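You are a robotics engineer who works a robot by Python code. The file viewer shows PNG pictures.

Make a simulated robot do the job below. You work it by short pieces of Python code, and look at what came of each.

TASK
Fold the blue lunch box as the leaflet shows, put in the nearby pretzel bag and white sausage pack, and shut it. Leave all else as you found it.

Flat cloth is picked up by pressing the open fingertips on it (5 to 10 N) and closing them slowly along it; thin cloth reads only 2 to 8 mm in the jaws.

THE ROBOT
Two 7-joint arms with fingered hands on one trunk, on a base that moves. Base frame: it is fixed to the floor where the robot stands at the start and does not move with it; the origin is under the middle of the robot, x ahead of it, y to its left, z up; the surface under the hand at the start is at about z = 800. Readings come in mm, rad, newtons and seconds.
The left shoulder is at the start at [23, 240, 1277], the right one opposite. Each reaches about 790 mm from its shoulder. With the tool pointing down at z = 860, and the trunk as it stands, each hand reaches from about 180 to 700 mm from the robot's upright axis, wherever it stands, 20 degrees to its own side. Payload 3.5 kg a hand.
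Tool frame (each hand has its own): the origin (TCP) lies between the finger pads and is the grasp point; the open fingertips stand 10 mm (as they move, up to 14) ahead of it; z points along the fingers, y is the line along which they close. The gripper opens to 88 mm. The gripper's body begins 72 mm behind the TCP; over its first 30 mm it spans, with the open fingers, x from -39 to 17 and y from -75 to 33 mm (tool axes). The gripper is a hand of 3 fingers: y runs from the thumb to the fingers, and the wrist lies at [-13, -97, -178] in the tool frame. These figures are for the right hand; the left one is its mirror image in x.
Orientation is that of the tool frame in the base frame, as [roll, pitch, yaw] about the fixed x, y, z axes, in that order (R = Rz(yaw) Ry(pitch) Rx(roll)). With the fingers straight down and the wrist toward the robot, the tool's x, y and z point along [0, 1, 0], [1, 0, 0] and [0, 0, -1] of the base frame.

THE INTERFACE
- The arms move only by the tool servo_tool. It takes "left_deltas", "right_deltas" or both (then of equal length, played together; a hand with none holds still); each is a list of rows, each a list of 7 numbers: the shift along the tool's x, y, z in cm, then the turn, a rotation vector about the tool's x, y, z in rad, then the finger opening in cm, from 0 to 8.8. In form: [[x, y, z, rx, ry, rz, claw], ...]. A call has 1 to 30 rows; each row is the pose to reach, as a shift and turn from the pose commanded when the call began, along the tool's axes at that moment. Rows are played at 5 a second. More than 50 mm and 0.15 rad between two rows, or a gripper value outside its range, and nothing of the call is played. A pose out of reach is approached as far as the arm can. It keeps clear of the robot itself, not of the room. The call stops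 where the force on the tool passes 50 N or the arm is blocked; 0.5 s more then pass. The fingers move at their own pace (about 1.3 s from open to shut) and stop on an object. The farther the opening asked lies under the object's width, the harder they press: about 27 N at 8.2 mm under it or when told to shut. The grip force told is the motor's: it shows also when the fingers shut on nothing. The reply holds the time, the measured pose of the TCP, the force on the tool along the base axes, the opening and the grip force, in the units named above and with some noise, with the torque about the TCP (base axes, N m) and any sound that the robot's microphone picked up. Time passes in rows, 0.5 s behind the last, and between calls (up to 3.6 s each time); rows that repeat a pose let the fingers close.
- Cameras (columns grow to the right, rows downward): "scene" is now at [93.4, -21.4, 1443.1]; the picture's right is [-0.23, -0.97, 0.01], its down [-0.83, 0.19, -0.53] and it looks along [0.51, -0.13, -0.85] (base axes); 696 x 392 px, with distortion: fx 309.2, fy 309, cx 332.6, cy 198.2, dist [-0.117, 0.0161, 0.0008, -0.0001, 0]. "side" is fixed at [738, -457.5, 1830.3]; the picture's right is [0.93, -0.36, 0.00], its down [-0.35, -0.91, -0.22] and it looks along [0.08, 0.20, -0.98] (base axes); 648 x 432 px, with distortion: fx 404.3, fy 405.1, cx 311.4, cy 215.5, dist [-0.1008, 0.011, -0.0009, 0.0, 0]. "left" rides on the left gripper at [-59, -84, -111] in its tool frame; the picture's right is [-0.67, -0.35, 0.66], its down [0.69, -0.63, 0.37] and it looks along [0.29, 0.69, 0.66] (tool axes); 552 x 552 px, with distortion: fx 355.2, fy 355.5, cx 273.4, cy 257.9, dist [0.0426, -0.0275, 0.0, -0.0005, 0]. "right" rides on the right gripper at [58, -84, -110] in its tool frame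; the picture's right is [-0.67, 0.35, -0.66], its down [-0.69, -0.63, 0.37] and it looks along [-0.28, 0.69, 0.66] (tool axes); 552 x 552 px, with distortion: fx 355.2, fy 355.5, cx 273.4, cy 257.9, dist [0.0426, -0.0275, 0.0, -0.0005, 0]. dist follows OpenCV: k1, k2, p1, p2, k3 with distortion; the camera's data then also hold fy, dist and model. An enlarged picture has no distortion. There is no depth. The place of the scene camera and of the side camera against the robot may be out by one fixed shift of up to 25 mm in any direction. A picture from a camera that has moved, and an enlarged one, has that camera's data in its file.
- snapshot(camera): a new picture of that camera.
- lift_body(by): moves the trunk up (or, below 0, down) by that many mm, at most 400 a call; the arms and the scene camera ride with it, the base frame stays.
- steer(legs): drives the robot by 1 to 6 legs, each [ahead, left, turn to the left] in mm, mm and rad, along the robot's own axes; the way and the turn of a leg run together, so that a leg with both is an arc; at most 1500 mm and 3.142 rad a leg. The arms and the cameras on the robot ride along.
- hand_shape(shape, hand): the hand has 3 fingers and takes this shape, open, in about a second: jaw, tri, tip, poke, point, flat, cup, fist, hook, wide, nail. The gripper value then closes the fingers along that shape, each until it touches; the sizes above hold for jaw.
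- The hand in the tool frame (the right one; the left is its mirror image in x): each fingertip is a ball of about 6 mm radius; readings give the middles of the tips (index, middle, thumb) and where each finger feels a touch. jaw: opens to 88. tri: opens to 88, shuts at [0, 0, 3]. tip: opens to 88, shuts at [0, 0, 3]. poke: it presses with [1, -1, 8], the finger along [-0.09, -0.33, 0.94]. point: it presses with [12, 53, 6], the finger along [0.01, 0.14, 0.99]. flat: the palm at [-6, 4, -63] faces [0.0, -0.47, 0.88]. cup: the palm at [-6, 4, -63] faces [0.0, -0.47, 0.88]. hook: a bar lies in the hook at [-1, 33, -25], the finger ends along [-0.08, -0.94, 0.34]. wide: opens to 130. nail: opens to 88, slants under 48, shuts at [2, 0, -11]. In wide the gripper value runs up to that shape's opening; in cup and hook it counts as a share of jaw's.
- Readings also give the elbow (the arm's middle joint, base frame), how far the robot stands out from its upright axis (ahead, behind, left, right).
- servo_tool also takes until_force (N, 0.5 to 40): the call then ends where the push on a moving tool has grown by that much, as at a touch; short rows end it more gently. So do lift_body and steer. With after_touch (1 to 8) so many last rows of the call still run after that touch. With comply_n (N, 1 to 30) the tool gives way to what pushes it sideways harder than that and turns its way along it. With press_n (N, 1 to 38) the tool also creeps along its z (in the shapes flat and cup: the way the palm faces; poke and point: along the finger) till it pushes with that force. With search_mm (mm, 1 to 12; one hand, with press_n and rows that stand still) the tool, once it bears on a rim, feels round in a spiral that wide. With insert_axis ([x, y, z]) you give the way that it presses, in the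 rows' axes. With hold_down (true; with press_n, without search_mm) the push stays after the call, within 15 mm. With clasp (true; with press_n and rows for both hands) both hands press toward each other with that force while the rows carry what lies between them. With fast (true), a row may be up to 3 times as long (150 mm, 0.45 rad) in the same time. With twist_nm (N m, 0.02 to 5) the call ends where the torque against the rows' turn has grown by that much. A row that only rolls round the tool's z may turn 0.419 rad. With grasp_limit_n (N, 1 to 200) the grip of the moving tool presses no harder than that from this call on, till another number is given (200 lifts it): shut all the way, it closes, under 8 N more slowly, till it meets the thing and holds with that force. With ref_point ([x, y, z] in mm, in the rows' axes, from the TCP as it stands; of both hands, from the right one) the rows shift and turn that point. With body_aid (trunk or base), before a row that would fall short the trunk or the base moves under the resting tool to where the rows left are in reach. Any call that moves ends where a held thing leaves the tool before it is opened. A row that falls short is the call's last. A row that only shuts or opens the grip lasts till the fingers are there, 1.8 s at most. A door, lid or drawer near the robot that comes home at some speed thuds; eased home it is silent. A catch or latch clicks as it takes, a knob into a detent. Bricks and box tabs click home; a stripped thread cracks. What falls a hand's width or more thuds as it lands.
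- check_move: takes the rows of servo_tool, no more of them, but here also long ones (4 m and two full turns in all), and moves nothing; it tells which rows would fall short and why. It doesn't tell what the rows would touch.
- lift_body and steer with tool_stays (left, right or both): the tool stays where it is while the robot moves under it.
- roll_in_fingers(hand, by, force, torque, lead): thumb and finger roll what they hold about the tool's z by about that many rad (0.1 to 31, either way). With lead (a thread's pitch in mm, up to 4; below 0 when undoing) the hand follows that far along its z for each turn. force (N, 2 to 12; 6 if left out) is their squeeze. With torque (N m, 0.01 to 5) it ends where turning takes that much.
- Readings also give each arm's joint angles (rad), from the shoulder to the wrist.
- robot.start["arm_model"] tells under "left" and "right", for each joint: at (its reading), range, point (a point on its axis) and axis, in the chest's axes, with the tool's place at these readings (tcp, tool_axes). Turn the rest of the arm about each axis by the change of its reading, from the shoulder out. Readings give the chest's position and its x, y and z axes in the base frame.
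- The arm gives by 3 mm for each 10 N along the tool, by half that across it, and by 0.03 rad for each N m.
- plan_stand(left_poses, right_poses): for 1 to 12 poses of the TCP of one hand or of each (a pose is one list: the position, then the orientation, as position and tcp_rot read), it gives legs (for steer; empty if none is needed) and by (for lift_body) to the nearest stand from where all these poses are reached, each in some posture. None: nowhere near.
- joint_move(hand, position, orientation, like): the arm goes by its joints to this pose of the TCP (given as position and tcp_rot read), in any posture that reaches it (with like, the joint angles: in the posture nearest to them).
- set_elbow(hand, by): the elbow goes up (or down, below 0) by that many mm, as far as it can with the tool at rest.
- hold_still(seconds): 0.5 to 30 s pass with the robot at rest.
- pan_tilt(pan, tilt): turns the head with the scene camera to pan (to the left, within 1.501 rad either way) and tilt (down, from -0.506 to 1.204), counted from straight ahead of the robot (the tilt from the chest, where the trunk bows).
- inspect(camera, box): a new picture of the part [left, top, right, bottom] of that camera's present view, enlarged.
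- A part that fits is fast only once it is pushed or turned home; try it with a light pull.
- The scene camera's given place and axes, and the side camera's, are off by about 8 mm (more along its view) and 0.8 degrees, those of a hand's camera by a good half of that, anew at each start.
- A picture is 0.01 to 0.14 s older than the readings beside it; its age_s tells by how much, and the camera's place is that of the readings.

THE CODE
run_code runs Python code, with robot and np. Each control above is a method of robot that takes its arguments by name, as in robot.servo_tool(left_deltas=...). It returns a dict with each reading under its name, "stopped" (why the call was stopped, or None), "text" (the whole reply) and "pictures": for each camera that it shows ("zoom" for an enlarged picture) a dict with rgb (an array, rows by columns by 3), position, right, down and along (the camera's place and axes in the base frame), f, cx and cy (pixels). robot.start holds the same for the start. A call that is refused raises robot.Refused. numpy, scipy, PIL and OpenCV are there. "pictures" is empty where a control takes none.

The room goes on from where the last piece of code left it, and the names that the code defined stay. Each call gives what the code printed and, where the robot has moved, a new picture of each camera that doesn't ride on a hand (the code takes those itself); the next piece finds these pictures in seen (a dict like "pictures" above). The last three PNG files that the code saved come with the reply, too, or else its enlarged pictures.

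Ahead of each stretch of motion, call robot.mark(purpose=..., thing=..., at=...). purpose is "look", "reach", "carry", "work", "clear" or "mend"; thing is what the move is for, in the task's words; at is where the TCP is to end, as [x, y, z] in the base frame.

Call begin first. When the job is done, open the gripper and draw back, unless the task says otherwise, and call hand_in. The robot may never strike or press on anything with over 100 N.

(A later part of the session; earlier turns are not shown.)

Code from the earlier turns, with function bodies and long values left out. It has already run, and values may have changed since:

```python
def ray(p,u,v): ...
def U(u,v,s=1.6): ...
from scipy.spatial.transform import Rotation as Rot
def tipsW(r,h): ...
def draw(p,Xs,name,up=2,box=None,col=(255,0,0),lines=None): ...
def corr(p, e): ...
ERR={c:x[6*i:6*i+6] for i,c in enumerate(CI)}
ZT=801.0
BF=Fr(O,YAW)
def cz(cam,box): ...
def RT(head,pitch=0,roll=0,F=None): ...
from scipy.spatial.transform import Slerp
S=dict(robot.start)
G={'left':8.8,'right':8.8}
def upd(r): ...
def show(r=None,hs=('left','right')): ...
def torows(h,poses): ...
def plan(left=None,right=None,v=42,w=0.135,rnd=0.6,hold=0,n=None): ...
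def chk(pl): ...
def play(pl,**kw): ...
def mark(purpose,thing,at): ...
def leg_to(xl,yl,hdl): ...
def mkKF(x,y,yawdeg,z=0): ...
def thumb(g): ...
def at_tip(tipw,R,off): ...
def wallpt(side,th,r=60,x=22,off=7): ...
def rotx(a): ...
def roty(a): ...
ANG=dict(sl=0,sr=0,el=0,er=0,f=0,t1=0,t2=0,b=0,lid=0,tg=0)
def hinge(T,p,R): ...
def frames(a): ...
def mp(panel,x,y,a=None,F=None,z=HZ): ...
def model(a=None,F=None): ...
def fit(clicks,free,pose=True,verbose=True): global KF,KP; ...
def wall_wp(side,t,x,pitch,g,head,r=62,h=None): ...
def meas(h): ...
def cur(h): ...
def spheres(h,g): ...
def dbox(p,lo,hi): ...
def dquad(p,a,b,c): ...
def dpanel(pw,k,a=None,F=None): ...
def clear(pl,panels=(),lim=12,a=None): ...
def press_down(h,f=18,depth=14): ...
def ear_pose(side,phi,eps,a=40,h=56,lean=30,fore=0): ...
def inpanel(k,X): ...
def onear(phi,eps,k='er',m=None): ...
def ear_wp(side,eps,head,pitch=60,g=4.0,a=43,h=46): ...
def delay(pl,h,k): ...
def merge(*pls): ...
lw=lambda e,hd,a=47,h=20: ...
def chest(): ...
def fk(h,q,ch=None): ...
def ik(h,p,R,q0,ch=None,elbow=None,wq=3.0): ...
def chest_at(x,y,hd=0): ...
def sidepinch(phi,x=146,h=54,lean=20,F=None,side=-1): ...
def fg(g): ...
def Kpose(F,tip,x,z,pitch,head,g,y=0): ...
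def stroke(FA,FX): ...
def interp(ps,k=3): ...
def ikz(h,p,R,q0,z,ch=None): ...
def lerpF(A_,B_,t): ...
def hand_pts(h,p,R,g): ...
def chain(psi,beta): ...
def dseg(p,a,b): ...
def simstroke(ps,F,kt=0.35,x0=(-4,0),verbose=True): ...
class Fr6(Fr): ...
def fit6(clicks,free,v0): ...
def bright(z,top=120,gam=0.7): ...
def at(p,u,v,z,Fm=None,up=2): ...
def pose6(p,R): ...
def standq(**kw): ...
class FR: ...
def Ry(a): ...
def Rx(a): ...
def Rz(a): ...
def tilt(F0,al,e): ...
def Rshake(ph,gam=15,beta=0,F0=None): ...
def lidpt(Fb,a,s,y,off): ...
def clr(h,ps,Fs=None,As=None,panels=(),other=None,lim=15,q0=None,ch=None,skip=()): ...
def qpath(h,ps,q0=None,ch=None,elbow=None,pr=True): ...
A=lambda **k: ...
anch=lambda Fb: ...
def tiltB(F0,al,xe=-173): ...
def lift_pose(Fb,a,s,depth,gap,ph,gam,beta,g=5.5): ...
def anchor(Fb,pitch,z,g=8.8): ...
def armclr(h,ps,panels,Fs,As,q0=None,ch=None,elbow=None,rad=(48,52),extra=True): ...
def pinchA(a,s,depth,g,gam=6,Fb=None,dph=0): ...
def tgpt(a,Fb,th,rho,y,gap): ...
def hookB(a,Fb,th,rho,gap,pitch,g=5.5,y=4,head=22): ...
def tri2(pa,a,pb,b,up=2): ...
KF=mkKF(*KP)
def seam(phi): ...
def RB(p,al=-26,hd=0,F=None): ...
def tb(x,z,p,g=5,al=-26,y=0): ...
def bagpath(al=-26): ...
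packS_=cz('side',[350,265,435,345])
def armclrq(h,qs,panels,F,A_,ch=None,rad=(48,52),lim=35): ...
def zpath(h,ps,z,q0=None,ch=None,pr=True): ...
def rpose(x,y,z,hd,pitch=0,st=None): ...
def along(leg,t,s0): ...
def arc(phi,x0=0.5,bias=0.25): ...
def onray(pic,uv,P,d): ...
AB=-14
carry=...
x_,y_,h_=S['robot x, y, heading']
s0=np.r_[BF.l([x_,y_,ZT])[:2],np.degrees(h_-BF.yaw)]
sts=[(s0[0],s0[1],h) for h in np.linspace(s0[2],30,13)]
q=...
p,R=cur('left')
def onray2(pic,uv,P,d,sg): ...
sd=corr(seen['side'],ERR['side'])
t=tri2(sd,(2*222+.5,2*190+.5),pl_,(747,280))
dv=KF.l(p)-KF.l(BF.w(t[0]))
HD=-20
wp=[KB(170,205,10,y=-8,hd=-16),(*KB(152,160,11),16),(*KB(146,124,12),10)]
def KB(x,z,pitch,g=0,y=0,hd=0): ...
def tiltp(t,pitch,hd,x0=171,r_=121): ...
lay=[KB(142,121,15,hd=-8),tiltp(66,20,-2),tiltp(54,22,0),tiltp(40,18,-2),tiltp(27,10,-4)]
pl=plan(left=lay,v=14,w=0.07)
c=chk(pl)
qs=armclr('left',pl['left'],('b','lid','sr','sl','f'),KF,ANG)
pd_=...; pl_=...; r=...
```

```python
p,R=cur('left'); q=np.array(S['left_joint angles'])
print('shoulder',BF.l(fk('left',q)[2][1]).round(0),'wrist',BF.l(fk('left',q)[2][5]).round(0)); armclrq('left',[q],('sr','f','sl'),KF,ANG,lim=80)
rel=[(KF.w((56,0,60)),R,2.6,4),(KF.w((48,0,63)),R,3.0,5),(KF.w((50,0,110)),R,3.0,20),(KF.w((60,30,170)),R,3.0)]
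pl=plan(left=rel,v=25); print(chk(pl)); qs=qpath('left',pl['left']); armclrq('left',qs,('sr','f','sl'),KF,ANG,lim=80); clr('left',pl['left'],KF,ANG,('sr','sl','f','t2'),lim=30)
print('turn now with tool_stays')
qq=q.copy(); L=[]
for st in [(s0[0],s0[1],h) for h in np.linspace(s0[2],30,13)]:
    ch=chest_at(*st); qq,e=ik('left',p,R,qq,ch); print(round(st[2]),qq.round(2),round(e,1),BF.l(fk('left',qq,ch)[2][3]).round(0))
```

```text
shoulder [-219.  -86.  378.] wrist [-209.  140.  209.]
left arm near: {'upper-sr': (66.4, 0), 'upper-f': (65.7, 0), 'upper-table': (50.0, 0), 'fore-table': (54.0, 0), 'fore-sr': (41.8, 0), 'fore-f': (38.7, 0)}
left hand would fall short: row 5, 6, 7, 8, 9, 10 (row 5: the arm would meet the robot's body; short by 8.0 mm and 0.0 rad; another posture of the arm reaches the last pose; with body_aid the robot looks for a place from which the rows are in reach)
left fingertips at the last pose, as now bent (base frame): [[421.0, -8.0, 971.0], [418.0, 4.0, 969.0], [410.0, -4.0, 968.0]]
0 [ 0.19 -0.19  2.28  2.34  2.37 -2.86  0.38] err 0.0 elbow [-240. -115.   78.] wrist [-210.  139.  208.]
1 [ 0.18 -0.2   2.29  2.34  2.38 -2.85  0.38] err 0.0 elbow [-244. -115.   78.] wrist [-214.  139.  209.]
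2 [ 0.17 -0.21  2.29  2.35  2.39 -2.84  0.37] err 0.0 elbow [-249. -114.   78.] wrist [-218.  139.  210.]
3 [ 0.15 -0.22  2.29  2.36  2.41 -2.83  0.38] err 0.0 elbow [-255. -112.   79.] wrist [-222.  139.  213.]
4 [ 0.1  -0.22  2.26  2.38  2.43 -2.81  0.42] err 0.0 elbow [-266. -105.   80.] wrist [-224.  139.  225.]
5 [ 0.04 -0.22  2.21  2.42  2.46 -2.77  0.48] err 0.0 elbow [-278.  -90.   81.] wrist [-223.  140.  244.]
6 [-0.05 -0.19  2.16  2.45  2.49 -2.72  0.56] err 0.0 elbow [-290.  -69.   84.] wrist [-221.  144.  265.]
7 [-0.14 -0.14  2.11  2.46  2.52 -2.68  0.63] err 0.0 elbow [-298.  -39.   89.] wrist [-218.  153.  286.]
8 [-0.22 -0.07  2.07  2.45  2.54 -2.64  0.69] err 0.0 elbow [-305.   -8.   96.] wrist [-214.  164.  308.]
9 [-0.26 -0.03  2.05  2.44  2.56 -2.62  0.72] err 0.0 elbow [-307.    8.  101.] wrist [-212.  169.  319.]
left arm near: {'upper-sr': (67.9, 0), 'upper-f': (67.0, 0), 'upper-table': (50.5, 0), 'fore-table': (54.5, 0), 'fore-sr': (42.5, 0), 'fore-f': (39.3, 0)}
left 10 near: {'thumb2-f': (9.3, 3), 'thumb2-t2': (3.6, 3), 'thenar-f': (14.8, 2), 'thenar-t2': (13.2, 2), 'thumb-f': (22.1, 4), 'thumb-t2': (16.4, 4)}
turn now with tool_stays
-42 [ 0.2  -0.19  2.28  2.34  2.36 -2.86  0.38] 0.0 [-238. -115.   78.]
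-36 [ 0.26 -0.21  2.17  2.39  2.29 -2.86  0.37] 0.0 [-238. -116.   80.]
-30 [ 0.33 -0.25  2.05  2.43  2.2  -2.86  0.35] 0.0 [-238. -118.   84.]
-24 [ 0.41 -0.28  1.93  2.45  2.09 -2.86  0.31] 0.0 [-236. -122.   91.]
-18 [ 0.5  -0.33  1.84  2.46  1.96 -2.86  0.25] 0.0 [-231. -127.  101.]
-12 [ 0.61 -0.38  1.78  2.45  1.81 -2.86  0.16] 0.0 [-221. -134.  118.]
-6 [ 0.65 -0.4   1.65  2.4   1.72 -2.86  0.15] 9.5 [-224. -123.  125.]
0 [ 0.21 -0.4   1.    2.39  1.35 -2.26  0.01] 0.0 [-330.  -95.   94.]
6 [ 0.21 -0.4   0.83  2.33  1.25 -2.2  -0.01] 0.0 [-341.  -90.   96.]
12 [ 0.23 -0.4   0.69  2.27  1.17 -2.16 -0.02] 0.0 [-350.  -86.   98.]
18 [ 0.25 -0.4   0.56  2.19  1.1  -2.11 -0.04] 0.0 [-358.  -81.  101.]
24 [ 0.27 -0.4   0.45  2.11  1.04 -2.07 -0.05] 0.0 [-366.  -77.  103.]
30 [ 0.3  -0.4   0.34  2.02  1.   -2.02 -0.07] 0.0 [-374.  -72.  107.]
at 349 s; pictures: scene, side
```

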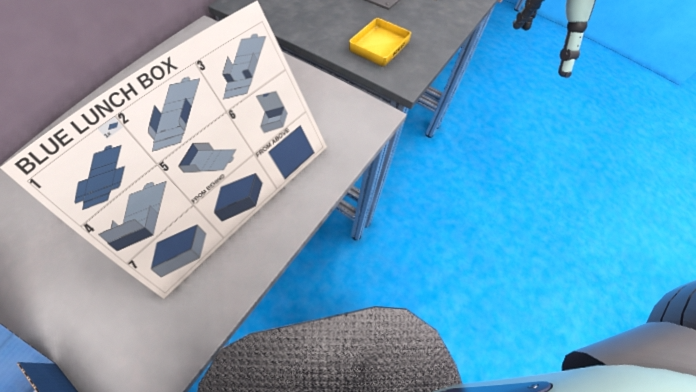

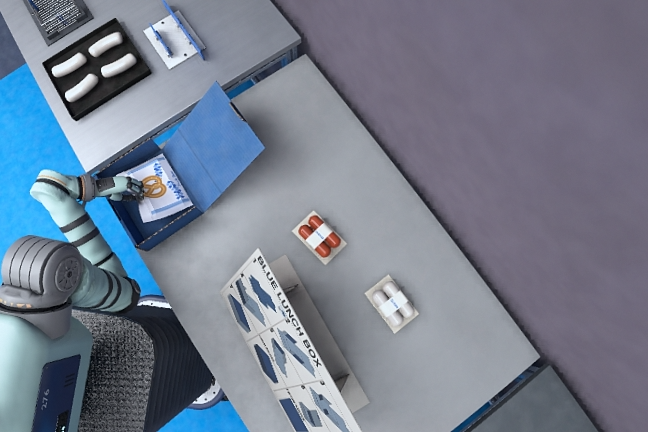

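```python
p,R=cur('left'); print(KF.l(p))
c0=[(KF.w((64,0,60)),R,4.4,3)]
cands={
 'fwdup':c0+[(KF.w((68,0,100)),R,4.4,20),(KF.w((130,20,170)),RT(-10,12)@Ry(-10),4.4),(KF.w((170,150,220)),RT(0,12),4.4)],
 'left':c0+[(KF.w((68,10,105)),R,4.4,20),(KF.w((90,90,160)),RT(5,12)@Ry(-10),4.4),(KF.w((130,200,220)),RT(15,12),4.4)],
 'turnhd':c0+[(KF.w((72,0,105)),RT(-15,10)@Ry(-14),4.4,20),(KF.w((140,0,170)),RT(-25,10)@Ry(-14),4.4),(KF.w((170,120,220)),RT(-10,12),4.4)],
 'pitch':c0+[(KF.w((72,0,100)),RT(-4,20)@Ry(-14),4.4,20),(KF.w((130,40,170)),RT(0,35)@Ry(-10),4.4),(KF.w((150,170,210)),RT(10,30),4.4)],
}
for k,wp in cands.items():
    pl=plan(left=wp,v=30); print(k,len(pl['left']),chk(pl).split('\n')[0]); qs=qpath('left',pl['left'],pr=False); print('   ',qs[-1].round(2),[BF.l(fk('left',q)[2][3]).round(0).tolist() for q in qs[::3]])
```

```text
[64.346 -0.133 58.1  ]
fwdup 14 every row is in reach
    [-0.12  0.5   1.98  2.1   2.17 -2.8   0.71] [[-238.0, -115.0, 78.0], [-250.0, -104.0, 78.0], [-257.0, -33.0, 82.0], [-223.0, 43.0, 103.0], [-176.0, 84.0, 130.0]]
left 14 every row is in reach
    [-0.11  0.52  2.14  2.09  2.01 -2.81  0.7 ] [[-238.0, -115.0, 78.0], [-250.0, -101.0, 77.0], [-261.0, -33.0, 82.0], [-232.0, 37.0, 100.0], [-176.0, 86.0, 132.0]]
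turnhd 14 every row is in reach
    [-0.18  0.46  1.92  2.13  2.33 -2.77  0.69] [[-238.0, -115.0, 78.0], [-258.0, -95.0, 78.0], [-277.0, -3.0, 91.0], [-236.0, 66.0, 114.0], [-195.0, 91.0, 132.0]]
pitch 14 every row is in reach
    [ 0.23  0.53  2.36  2.17  2.05 -2.82  0.39] [[-238.0, -115.0, 78.0], [-244.0, -109.0, 77.0], [-213.0, -83.0, 76.0], [-153.0, -37.0, 87.0], [-103.0, 20.0, 120.0]]
at 355 s; pictures: scene, side
```

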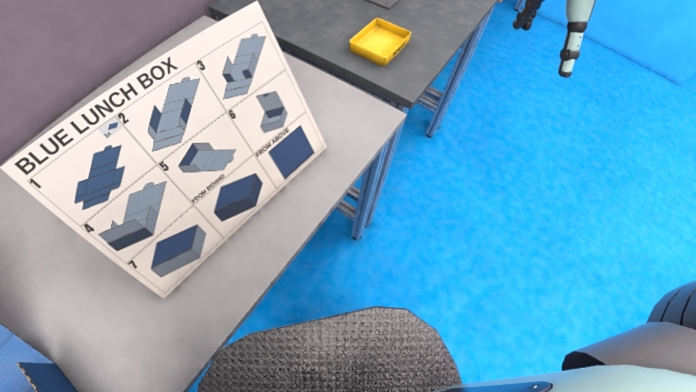

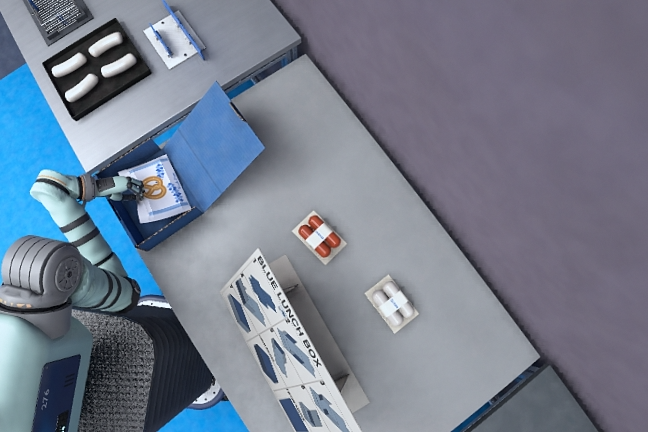

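```python
mark('clear','pretzel bag',KF.w((125,20,175)))
r=upd(robot.servo_tool(left_deltas=[[0,0,0,0,0,0,g] for g in (1.5,3.0,4.4,4.4)],grasp_limit_n=200)); G['left']=4.4; show(r,('left',))
p,R=cur('left')
wp=[(KF.w((70,0,100)),RT(-15,10)@Ry(-14),4.4,18),(KF.w((125,20,175)),RT(-28,8)@Ry(-14),4.4)]
pl=plan(left=wp,v=25); c=chk(pl); print(c.split('\n')[0]); qs=armclr('left',pl['left'],('f','sr','sl'),KF,ANG); print([BF.l(fk('left',q)[2][3]).round(0).tolist() for q in qs])
pl_=corr(robot.snapshot(camera='left')['pictures']['left'],ERR['left']); draw(pl_,list(tipsW(S,'left')),'b.png',2)
pd_=cz('side',[80,100,250,260]); draw(pd_,list(tipsW(S,'left')),'a.png',2,lines=model(ANG,KF))
```

```text
| left_mean force: [-0.13, -0.14, -0.22]
 | right_mean force: [0.03, 0.0, 0.17]
 | left joints allow a turn about the tool's z of: [4.014, -0.524]
left tcp [-85.   77.7  58. ] y [ 0.98 -0.07  0.18] z [ 0.16 -0.24 -0.96] F [-0.5 -0.3 -0.2] w 42.8 g 0.1 elbow [-240. -114.   77.]
   tips [[-57.3, 70.2, 61.6], [-56.2, 84.0, 58.1], [-112.4, 78.9, 50.2]] q [0.19, -0.18, 2.28, 2.34, 2.37, -2.86, 0.39]
t 357.4 robot [-409.5 -236.5] -41.6 chest [-412. -238.  382.]
every row is in reach
left arm near: {}
[[-249.0, -104.0, 78.0], [-270.0, -79.0, 80.0], [-283.0, -52.0, 84.0], [-287.0, -23.0, 89.0], [-284.0, 8.0, 96.0], [-278.0, 38.0, 106.0], [-268.0, 65.0, 118.0], [-263.0, 78.0, 125.0]]
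at 357 s; pictures: scene, side, b.png, a.png
```

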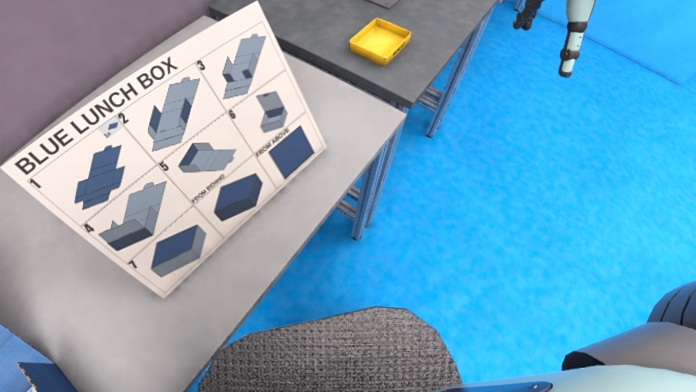

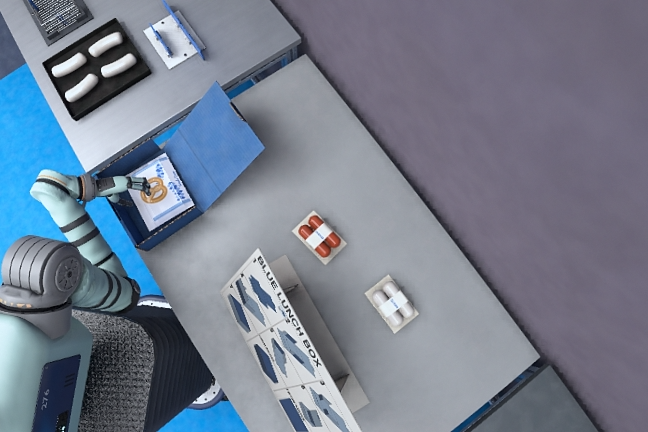

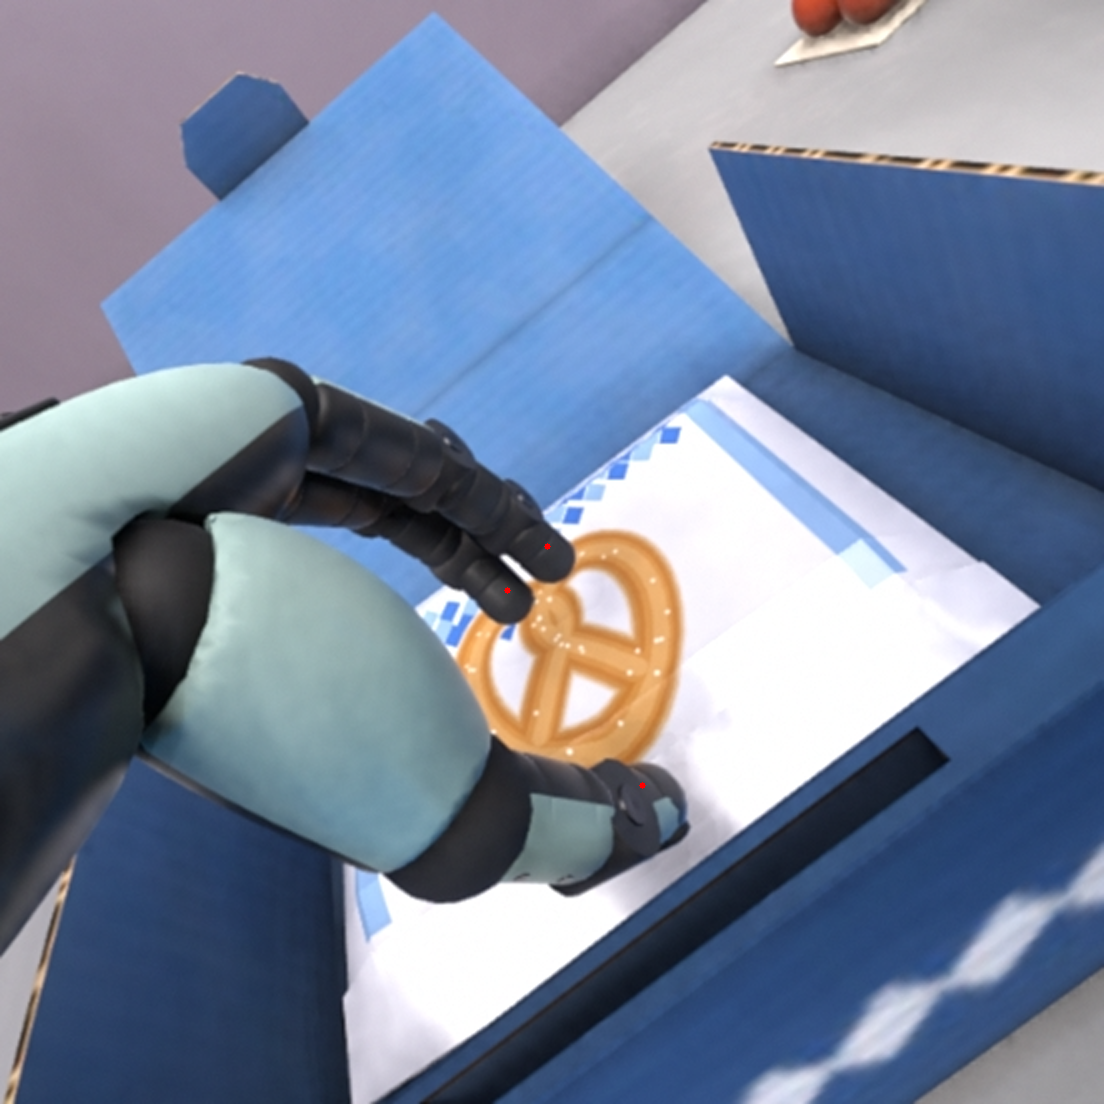

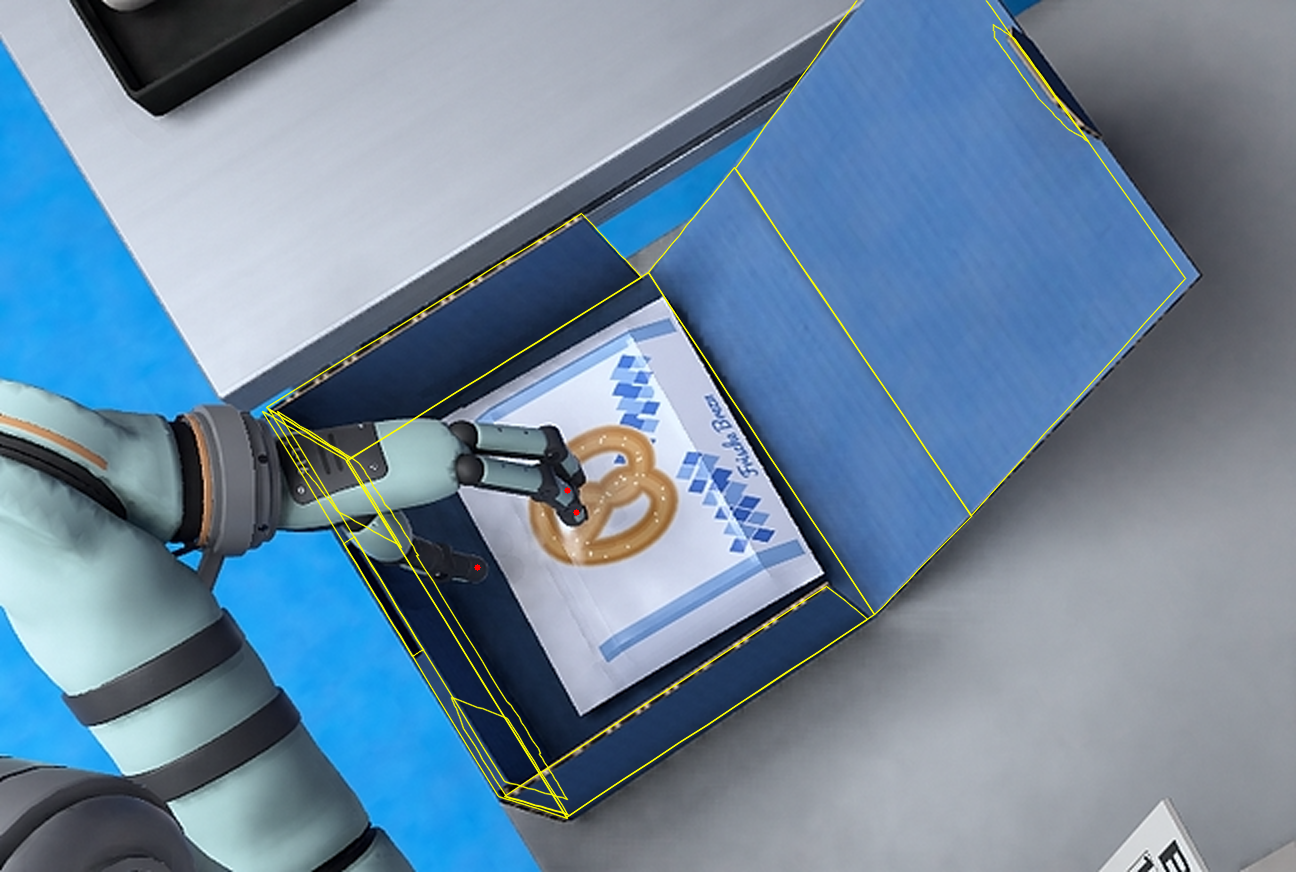

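```python
r=play(pl); show(r,('left',))
p,R=cur('left'); q=np.array(S['left_joint angles'])
for z in (150,200,250,300):
    q,e=ikz('left',p,R,q,z); print(z,q.round(2),round(e,1),BF.l(fk('left',q)[2][3]).round(0))
```

```text
| left joints allow a turn about the tool's z of: [0.873, -0.698]
left tcp [-23.3  97.5 175.3] y [ 0.87 -0.47  0.14] z [ 0.   -0.28 -0.96] F [ 0.2 -0.7  0.1] w 42.7 g 0.1 elbow [-278.   88.  136.]
   tips [[-1.1, 79.1, 177.6], [5.5, 91.3, 173.9], [-48.1, 109.9, 168.9]] q [-0.42, 0.24, 1.66, 2.22, 2.54, -2.49, 0.56]
t 359.5 robot [-409.5 -236.5] -41.6 chest [-411. -236.  381.]
150 [-0.52  0.23  1.58  2.23  2.43 -2.27  0.41] 0.0 [-303.  104.  150.]
200 [-0.77  0.25  1.41  2.23  2.3  -1.86  0.16] 0.0 [-349.  135.  200.]
250 [-0.96  0.3   1.28  2.22  2.26 -1.57 -0.01] 0.0 [-374.  157.  250.]
300 [-1.13  0.36  1.18  2.22  2.26 -1.33 -0.16] 0.0 [-386.  173.  300.]
at 359 s; pictures: scene, side
```

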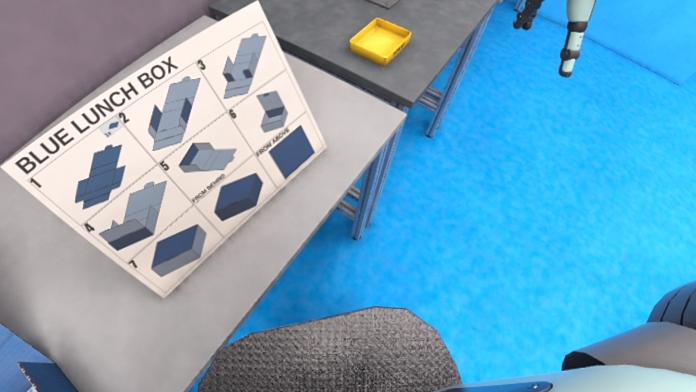

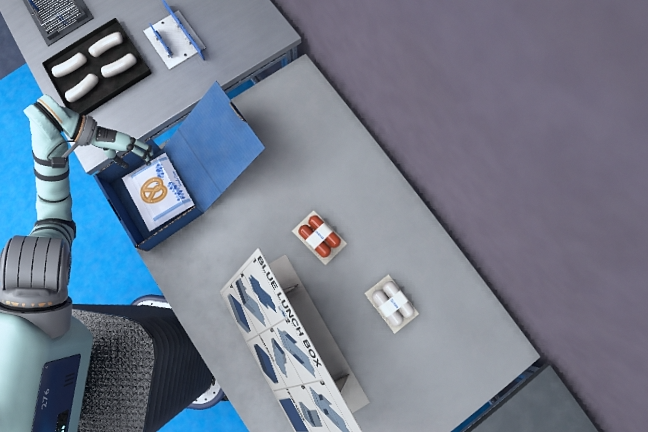

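```python
PK=mkKF(292.8,-510.7,1.5)
qR=np.array(S['right_joint angles'])
x_,y_,h_=S['robot x, y, heading']; s0=np.r_[BF.l([x_,y_,ZT])[:2],np.degrees(h_-BF.yaw)]
def seq(a,wps,n=5):
    out=[]; pa,Ra=a[:2]
    for w in wps:
        sl=Slerp([0,1],Rot.from_matrix([Ra,w[1]]))
        for t in np.linspace(0,1,n+1)[1:]: out.append((pa+(w[0]-pa)*t,sl(t).as_matrix(),w[2]))
        pa,Ra=w[:2]
    return out
from scipy.spatial.transform import Slerp
for hd in (30,42,50):
  for pit in (-4,-8):
    st=(s0[0],s0[1],hd); ch=chest_at(*st); a=rpose(390,-320,325,-5,-5,st)
    ps=seq(a,[(PK.w((-30,40,300)),RT(10,-8,F=PK),8.8),(PK.w((0,0,130)),RT(0,pit,F=PK),8.8),(PK.w((0,0,19)),RT(0,pit,F=PK),8.8)])
    qs=qpath('right',ps,qR,ch,pr=False); print(hd,pit,'start',BF.l(a[0]).round(0),qs[-1].round(2),BF.l(fk('right',qs[-1],ch)[2][3]).round(0)); armclrq('right',qs,(),KF,ANG,ch,lim=60)
    q2,e=ikz('right',*ps[-1][:2],qs[-1],520,ch); print('   elbow top',q2.round(2),round(e,1),BF.l(fk('right',q2,ch)[2][3]).round(0)); armclrq('right',[q2],(),KF,ANG,ch,lim=60)
```

```text
30 -4 start [  88. -319.  325.] [ 0.96  1.49 -1.53  1.32  1.37 -0.49  1.06] [  -6. -602.  378.]
right arm near: {'fore-leaf': (-11.7, 14)}
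   elbow top [ 1.6   1.35 -2.57  1.33  0.99 -0.11  1.67] 6.6 [  29. -540.  435.]
right arm near: {'fore-leaf': (17.4, 0)}
30 -8 start [  88. -319.  325.] [ 0.98  1.47 -1.53  1.25  1.59 -0.56  0.87] [  -1. -596.  376.]
right arm near: {'fore-leaf': (-4.3, 14)}
   elbow top [ 1.6   1.33 -2.57  1.28  1.97 -0.15  0.72] 7.2 [  32. -534.  434.]
right arm near: {'fore-leaf': (25.5, 0)}
42 -4 start [  94. -213.  325.] [ 0.99  1.74 -1.89  1.44  1.08 -0.2   1.4 ] [  28. -559.  424.]
right arm near: {'fore-leaf': (15.3, 14)}
   elbow top [ 1.51  1.66 -2.57  1.44  0.27 -0.11  2.31] 4.9 [  44. -530.  444.]
right arm near: {'fore-leaf': (24.6, 0)}
42 -8 start [  94. -213.  325.] [ 1.08  1.71 -1.99  1.38  1.66 -0.23  0.86] [  34. -551.  424.]
right arm near: {'fore-leaf': (23.4, 14)}
   elbow top [ 1.51  1.64 -2.57  1.39  1.7  -0.08  0.89] 5.2 [  47. -525.  443.]
right arm near: {'fore-leaf': (33.3, 0)}
50 -4 start [  86. -143.  325.] [ 0.67  1.86 -1.76  1.47  0.09 -0.08  2.43] [  46. -526.  440.]
right arm near: {'fore-leaf': (24.8, 14)}
   elbow top [ 1.4   1.83 -2.57  1.47 -0.43 -0.12  3.  ] 5.7 [  54. -510.  451.]
right arm near: {'fore-leaf': (28.5, 0)}
50 -8 start [  86. -143.  325.] [ 1.02  1.83 -2.14  1.41  2.23 -0.05  0.29] [  53. -516.  441.]
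right arm near: {'fore-leaf': (34.9, 14)}
   elbow top [ 1.41  1.81 -2.57  1.42  2.86 -0.01 -0.33] 5.5 [  57. -506.  450.]
right arm near: {'fore-leaf': (37.2, 0)}
at 359 s; pictures: none, as the robot has not moved
```

```python
for hd in (45,52):
  for al in (-18,18):
    pit=-8
    st=(s0[0],s0[1],hd); ch=chest_at(*st); a=rpose(390,-320,325,-5,-5,st)
    ps=seq(a,[(PK.w((-30,60,300)),RT(10,-12,F=PK)@Ry(al),8.8),(PK.w((0,0,130)),RT(0,pit,F=PK)@Ry(al),8.8),(PK.w((0,0,19)),RT(0,pit,F=PK)@Ry(al),8.8)])
    qs=qpath('right',ps,qR,ch,pr=False); pts=fk('right',qs[-1],ch)[2]; print(hd,al,qs[-1].round(2),'elbow',BF.l(pts[3]).round(0),'wrist',BF.l(pts[5]).round(0)); armclrq('right',qs,(),KF,ANG,ch,lim=60)
    print('    q5',np.round([q[4] for q in qs[::2]],2),'q6',np.round([q[5] for q in qs[::2]],2),'q7',np.round([q[6] for q in qs[::2]],2))
    for ez in (430,):
        q2,e=ikz('right',*ps[-1][:2],qs[-1],ez,ch); print('    elbow',q2.round(2),round(e,1),BF.l(fk('right',q2,ch)[2][3]).round(0)); armclrq('right',[q2],(),KF,ANG,ch,lim=60)
```

```text
45 -18 [ 1.    1.73 -1.86  1.49  1.13 -0.61  1.41] elbow [  47. -533.  424.] wrist [ 220. -470.  204.]
right arm near: {'fore-leaf': (23.2, 14)}
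    q5 [2.   1.97 1.89 1.7  1.52 1.37 1.25 1.13] q6 [-1.5  -1.51 -1.5  -1.22 -0.97 -0.8  -0.69 -0.61] q7 [1.3  1.1  0.92 0.96 1.06 1.18 1.29 1.41]
    elbow [ 1.19  1.71 -2.09  1.48  1.11 -0.57  1.45] 0.0 [  51. -524.  430.]
right arm near: {'fore-leaf': (26.6, 0)}
45 18 [-0.22  1.63 -0.53  1.22  2.69 -0.37 -0.13] elbow [   1. -593.  380.] wrist [ 222. -580.  196.]
right arm near: {'fore-leaf': (-4.4, 14)}
    q5 [2.   2.16 2.41 2.37 2.47 2.86 2.86 2.69] q6 [-1.33 -1.18 -1.22 -0.92 -0.63 -0.42 -0.38 -0.37] q7 [ 1.23  0.87  0.6   0.44  0.21 -0.19 -0.18 -0.13]
    elbow [-0.11  1.7  -0.73  1.27  2.86 -0.31 -0.25] 5.2 [   9. -584.  396.]
right arm near: {'fore-leaf': (3.7, 0)}
52 -18 [ 1.16  1.83 -2.22  1.51  0.98 -0.44  1.59] elbow [  64. -495.  444.] wrist [ 220. -470.  204.]
right arm near: {'fore-leaf': (34.4, 14)}
    q5 [2.01 1.99 1.89 1.69 1.49 1.33 1.17 0.98] q6 [-1.49 -1.49 -1.45 -1.18 -0.91 -0.7  -0.56 -0.44] q7 [1.3  1.06 0.86 0.9  1.01 1.16 1.34 1.59]
    elbow [-0.01  1.83 -0.93  1.51  1.11 -0.55  1.44] 0.0 [  50. -521.  430.]
right arm near: {'fore-leaf': (26.2, 0)}
52 18 [ 2.25  2.57 -2.57  1.41  1.84 -0.77  0.47] elbow [ -61. -604.  366.] wrist [ 203. -569.  259.]
right arm near: {'fore-leaf': (-4.9, 14)}
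    q5 [2.01 2.17 2.39 2.29 2.25 2.23 1.93 1.84] q6 [-1.32 -1.21 -1.29 -1.04 -0.81 -0.68 -0.82 -0.77] q7 [1.22 0.84 0.59 0.47 0.33 0.22 0.38 0.47]
    elbow [ 2.22  2.57 -2.57  1.44  1.83 -0.73  0.47] 63.2 [ -64. -606.  369.]
right arm near: {'fore-leaf': (-6.7, 0)}
at 359 s; pictures: none, as the robot has not moved
```

```python
pL,RL=cur('left'); F0=mkKF(*s0)
sts=[(s0[0],s0[1],h) for h in np.linspace(s0[2],48,16)]
def ride(p,R,st): 
    F=mkKF(*st); return F.w(F0.l(p)),F.R@F0.R.T@R
clr('left',[(*ride(pL,RL,st),4.4) for st in sts],KF,ANG,('sl','lid','f'),lim=70)
pR,RR=cur('right'); clr('right',[(*ride(pR,RR,st),8.8) for st in sts],KF,ANG,('lid','tg'),lim=70)
leg=leg_to(-412,-238,48); print(leg)
mark('reach','white sausage pack',ride(pR,RR,sts[-1])[0])
r=upd(robot.steer(legs=[leg])); show(r)
```

```text
left 16 near: {}
right 16 near: {'idx-leaf': (47.1, 9), 'mid-leaf': (46.3, 9)}
[-2.8313847518581965, -1.4836083513451241, 1.564656480619517]
left tcp [-742.3  155.5  174.9] y [0.48 0.87 0.14] z [ 0.28 -0.   -0.96] F [-0.2  0.7 -0.2] w 42.7 g 0.1 elbow [-740.  -99.  135.]
   tips [[-723.8, 177.6, 177.2], [-735.9, 184.2, 173.5], [-755.0, 130.8, 168.4]] q [-0.41, 0.24, 1.66, 2.22, 2.54, -2.49, 0.56]
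right tcp [  84.1 -163.2  325.8] y [ 0.73  0.68 -0.09] z [-0.06 -0.06 -1.  ] F [ 0.8  0.1 -0.5] w 85.8 g 0.0 elbow [  31. -515.  494.]
   tips [[115.7, -126.7, 319.1], [126.1, -136.8, 317.4], [46.1, -198.0, 329.0]] q [1.58, 1.88, -1.14, 2.33, 2.0, -1.51, 1.42]
t 363.5 robot [-412.4 -236.5] 47.6 chest [-412. -235.  382.]
at 364 s; pictures: scene, side
```

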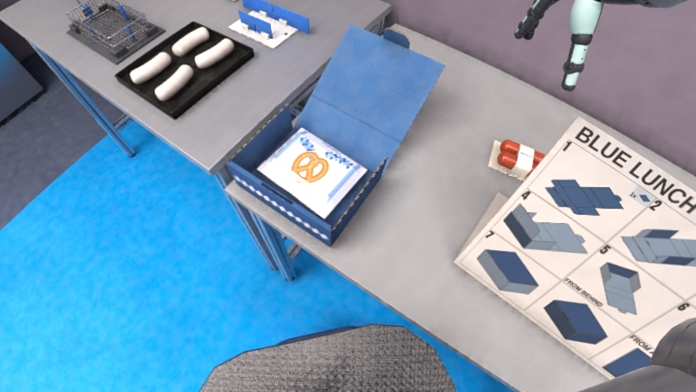

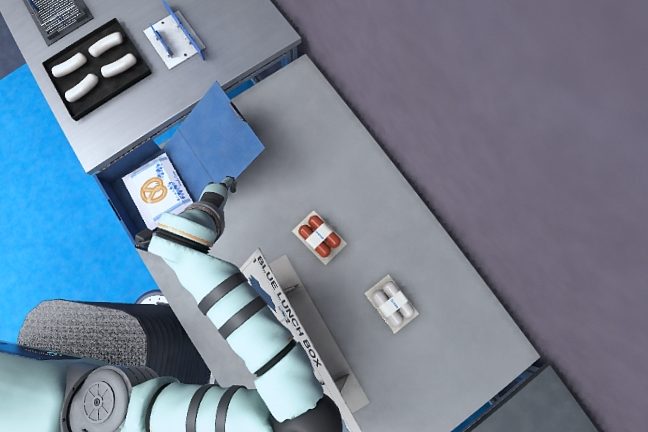

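```python
RP=RT(0,-6,F=PK)@Ry(-18)
H1=PK.w((0,0,85))
wp=[(BF.w((205,-320,315)),RT(20,-10)@Ry(-12),8.8),(PK.w((-8,25,225)),RT(4,-9,F=PK)@Ry(-18),8.8),(H1,RP,8.8)]
pl=plan(right=wp,v=42); print(len(pl['right']),chk(pl).split('\n')[0])
full=pl['right']+[(PK.w((0,0,z)),RP,8.8) for z in (60,40,20)]
qs=qpath('right',full,pr=False); armclrq('right',qs,(),KF,ANG,lim=60); clr('right',full,KF,ANG,('lid',),lim=50)
for q in qs[::3]+[qs[-1]]: print(q.round(2),BF.l(fk('right',q)[2][3]).round(0),BF.l(fk('right',q)[2][5]).round(0))
sd=cz('side',[200,230,360,432]); LP=[BF.w(x) for x in [(-48,-234,0),(102.6,-246,266),(64,-666,266),(-85,-660,0)]]
draw(sd,[fk('right',np.array(S['right_joint angles']))[2][i] for i in (3,5)],'a.png',2,lines=[LP])
```

```text
14 every row is in reach
right arm near: {'fore-leaf': (24.3, 16)}
right 17 near: {'idx-table': (4.3, 16), 'mid-table': (7.7, 16), 'thumb-table': (16.3, 16), 'thumb2-table': (38.5, 16), 'pip-table': (31.4, 16)}
[ 1.56  1.92 -1.16  2.31  2.   -1.51  1.4 ] [  27. -524.  494.] [  43. -237.  512.]
[ 1.49  2.09 -1.24  2.15  1.99 -1.58  1.26] [  -8. -559.  498.] [ 107. -296.  509.]
[ 1.41  2.19 -1.41  1.98  1.83 -1.43  1.1 ] [ -31. -577.  501.] [ 162. -367.  472.]
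[ 1.33  2.19 -1.64  1.77  1.65 -1.14  0.97] [ -30. -577.  498.] [ 207. -442.  409.]
[ 1.18  2.   -1.89  1.66  1.28 -0.72  1.24] [  12. -550.  476.] [ 213. -467.  288.]
[ 1.06  1.83 -1.96  1.55  1.05 -0.57  1.49] [  42. -526.  446.] [ 213. -470.  222.]
[ 1.02  1.78 -1.97  1.51  0.98 -0.54  1.57] [  50. -518.  434.] [ 213. -470.  202.]
at 364 s; pictures: scene, side, a.png
```

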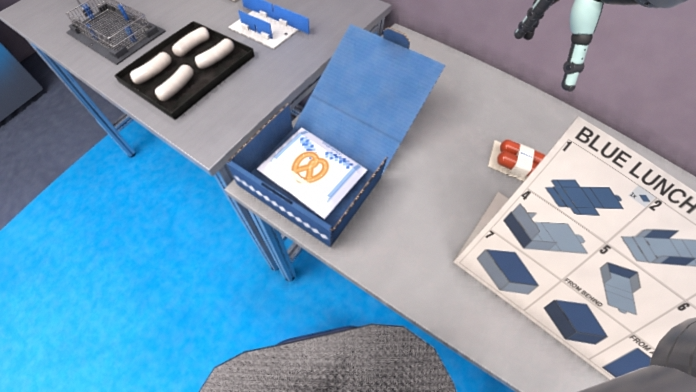

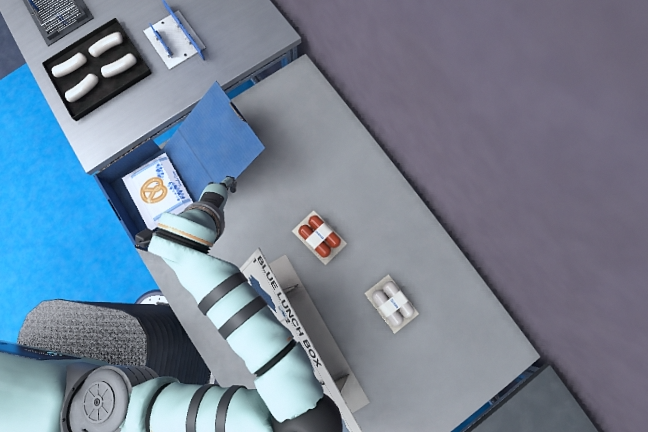

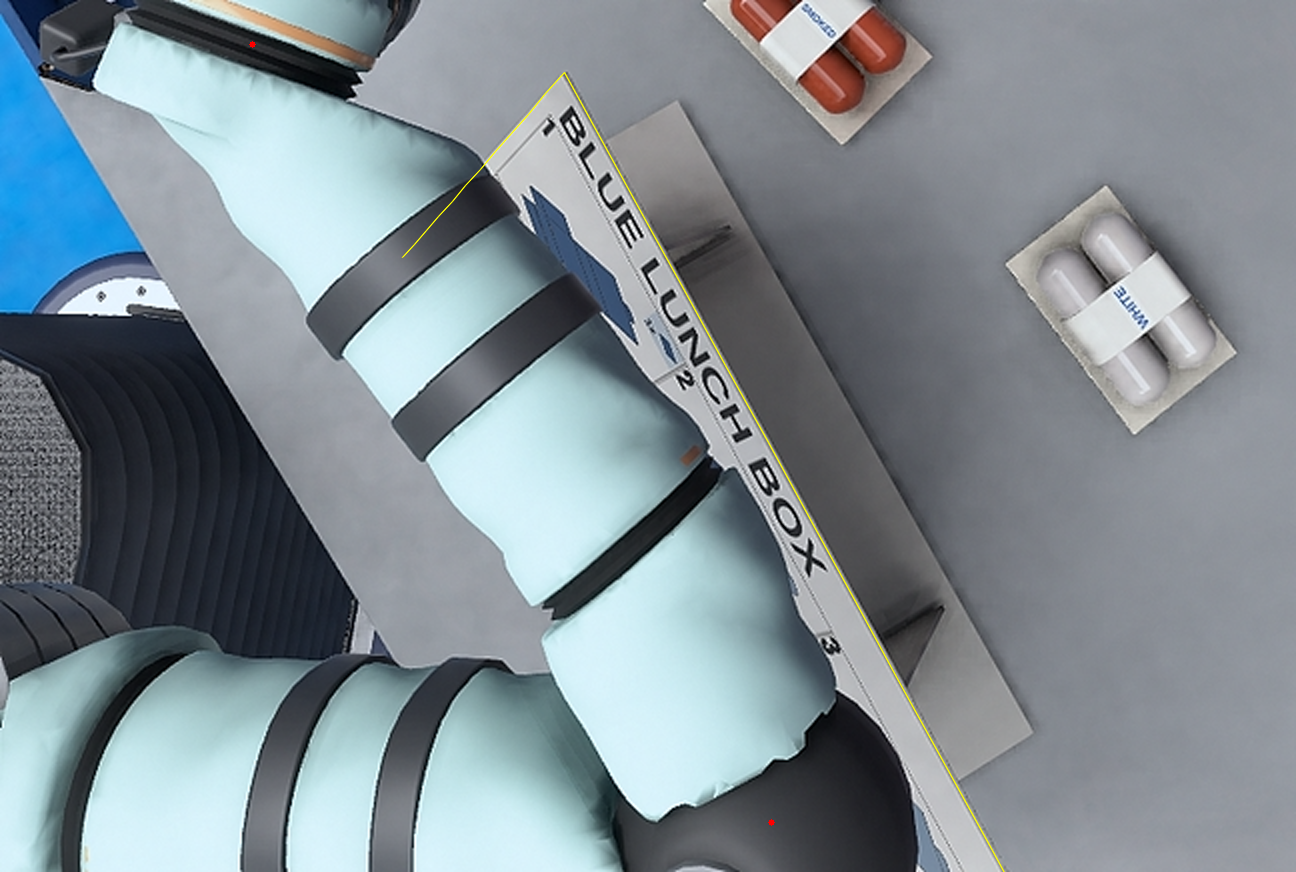

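```python
mark('reach','white sausage pack',PK.w((0,0,20)))
r=play(pl); show(r,('right',))
def packlines(F):
    card=[F.w((x,y,2)) for x,y in[(39.6,62.3),(39.6,-62.3),(-39.6,-62.3),(-39.6,62.3),(39.6,62.3)]]
    return [card,[F.w((17,-35,35)),F.w((17,35,35))],[F.w((-17,-35,35)),F.w((-17,35,35))]]
pr_=corr(robot.snapshot(camera='right')['pictures']['right'],ERR['right']); draw(pr_,list(tipsW(S,'right')),'b.png',2,lines=packlines(PK))
pd_=cz('side',[320,240,450,350]); draw(pd_,list(tipsW(S,'right')),'a.png',2,lines=packlines(PK))
qs=qpath('right',[(PK.w((0,0,z)),RP,8.8) for z in (60,40,20)]); armclrq('right',qs,(),KF,ANG,lim=60)
```

```text
| right joints allow a turn about the tool's z of: [1.745, -0.175]
right tcp [ 295.2 -511.7   84. ] y [ 0.99  0.03 -0.11] z [-0.09 -0.31 -0.95] F [ 0.2 -0.5 -0.3] w 85.9 g 0.0 elbow [  21. -545.  469.]
   tips [[342.7, -506.0, 75.0], [344.4, -520.3, 77.7], [243.7, -513.3, 88.1]] q [1.12, 1.95, -1.88, 1.62, 1.22, -0.67, 1.3]
t 367.4 robot [-412.4 -236.5] 47.5 chest [-412. -237.  381.]
0 [ 1.07  1.89 -1.91  1.59  1.12 -0.62  1.41] err 0.0 elbow [  33. -536.  456.] wrist [ 213. -470.  242.]
1 [ 1.03  1.83 -1.92  1.56  1.06 -0.59  1.49] err 0.0 elbow [  41. -529.  445.] wrist [ 213. -470.  222.]
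2 [ 0.99  1.78 -1.93  1.52  0.99 -0.55  1.56] err 0.0 elbow [  49. -521.  432.] wrist [ 213. -470.  202.]
right arm near: {'fore-leaf': (23.8, 2)}
at 367 s; pictures: scene, side, b.png, a.png
```

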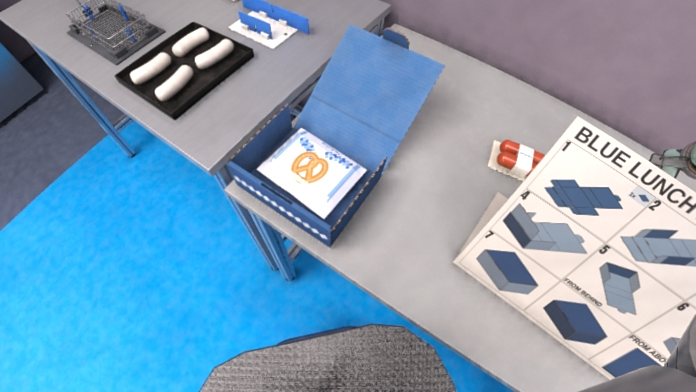

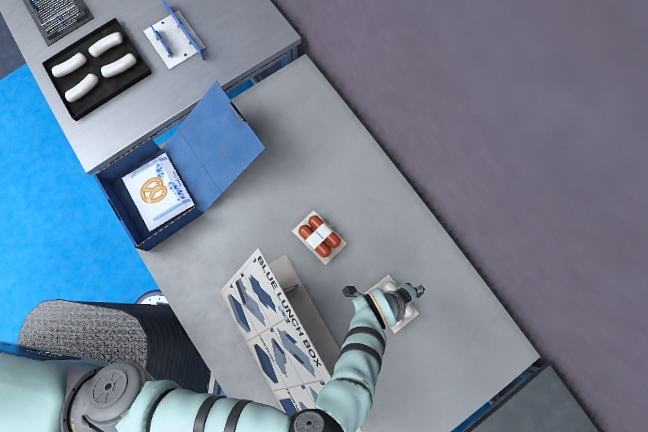

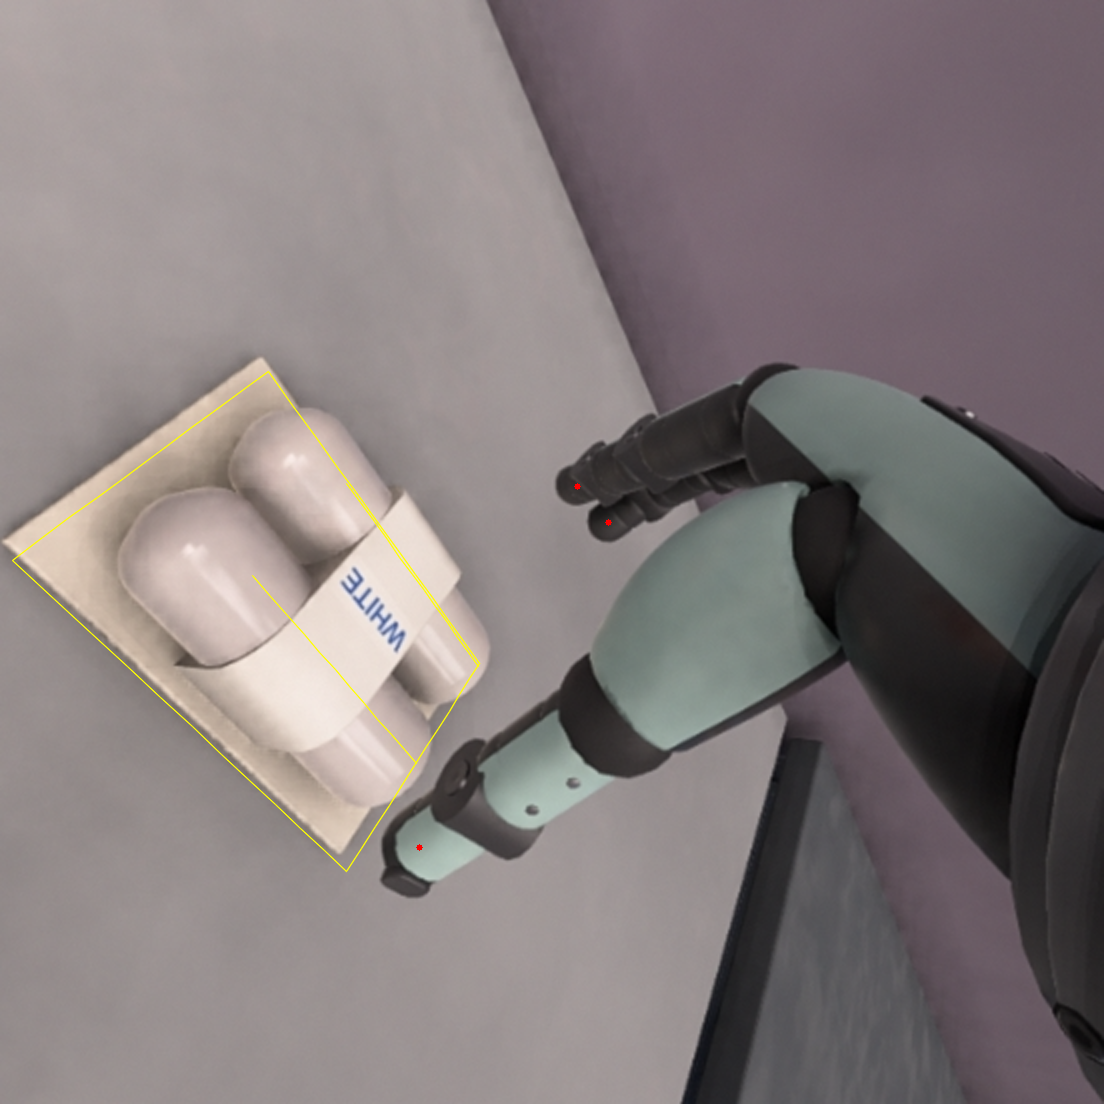

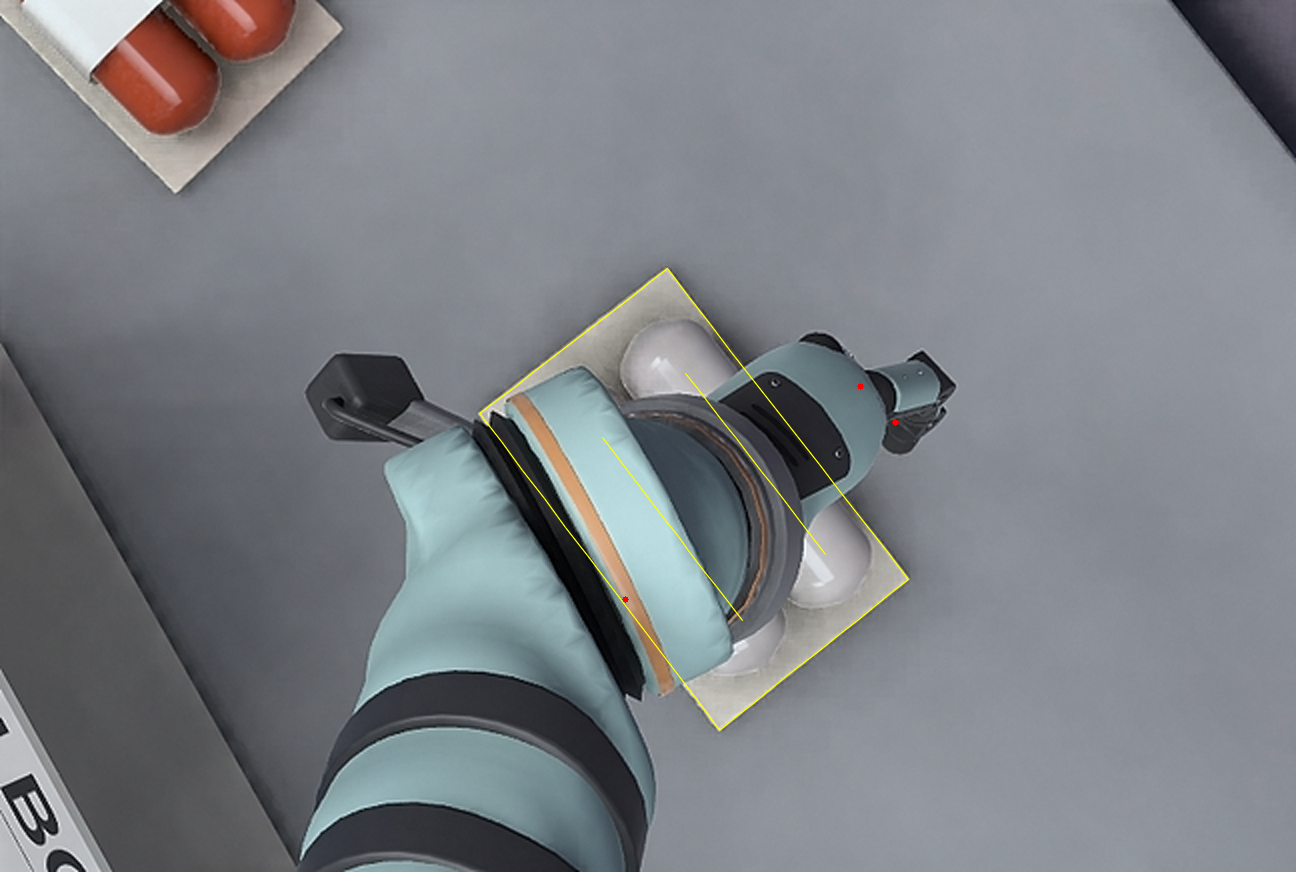

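```python
c=[at(pr_,u,v,2,PK) for u,v in[(261,357),(2,542),(341,853)]]; print(np.round(c,1))
for a,b in [((598,103),(261,357)),((341,302),(2,542)),((669,737),(341,853))]:
    t=tri2(packS_,a,pr_,b); print(PK.l(BF.w(t[0])).round(1),t[1])
t=tri2(packS_,(628,368),pr_,(350,575)); print('label',PK.l(BF.w(t[0])).round(1),t[1])
t=tri2(packS_,(693,460),pr_,(397,643)); print('label',PK.l(BF.w(t[0])).round(1),t[1])
t=tri2(packS_,(482,447),pr_,(174,664)); print('band corner',PK.l(BF.w(t[0])).round(1),t[1])
```

```text
[[ 40.5  66.3   2. ]
 [-38.4  66.2   2. ]
 [-37.1 -56.9   2. ]]
[39.6 62.4  2.4] 4.1
[-38.3  61.7  -8.1] 3.9
[-38.8 -63.7  -5.9] 3.6
label [ 1.  12.4 31.3] 4.1
label [  0.4 -13.   28.8] 4.2
band corner [-32.   14.4 -10.1] 3.3
at 367 s; pictures: none, as the robot has not moved
```

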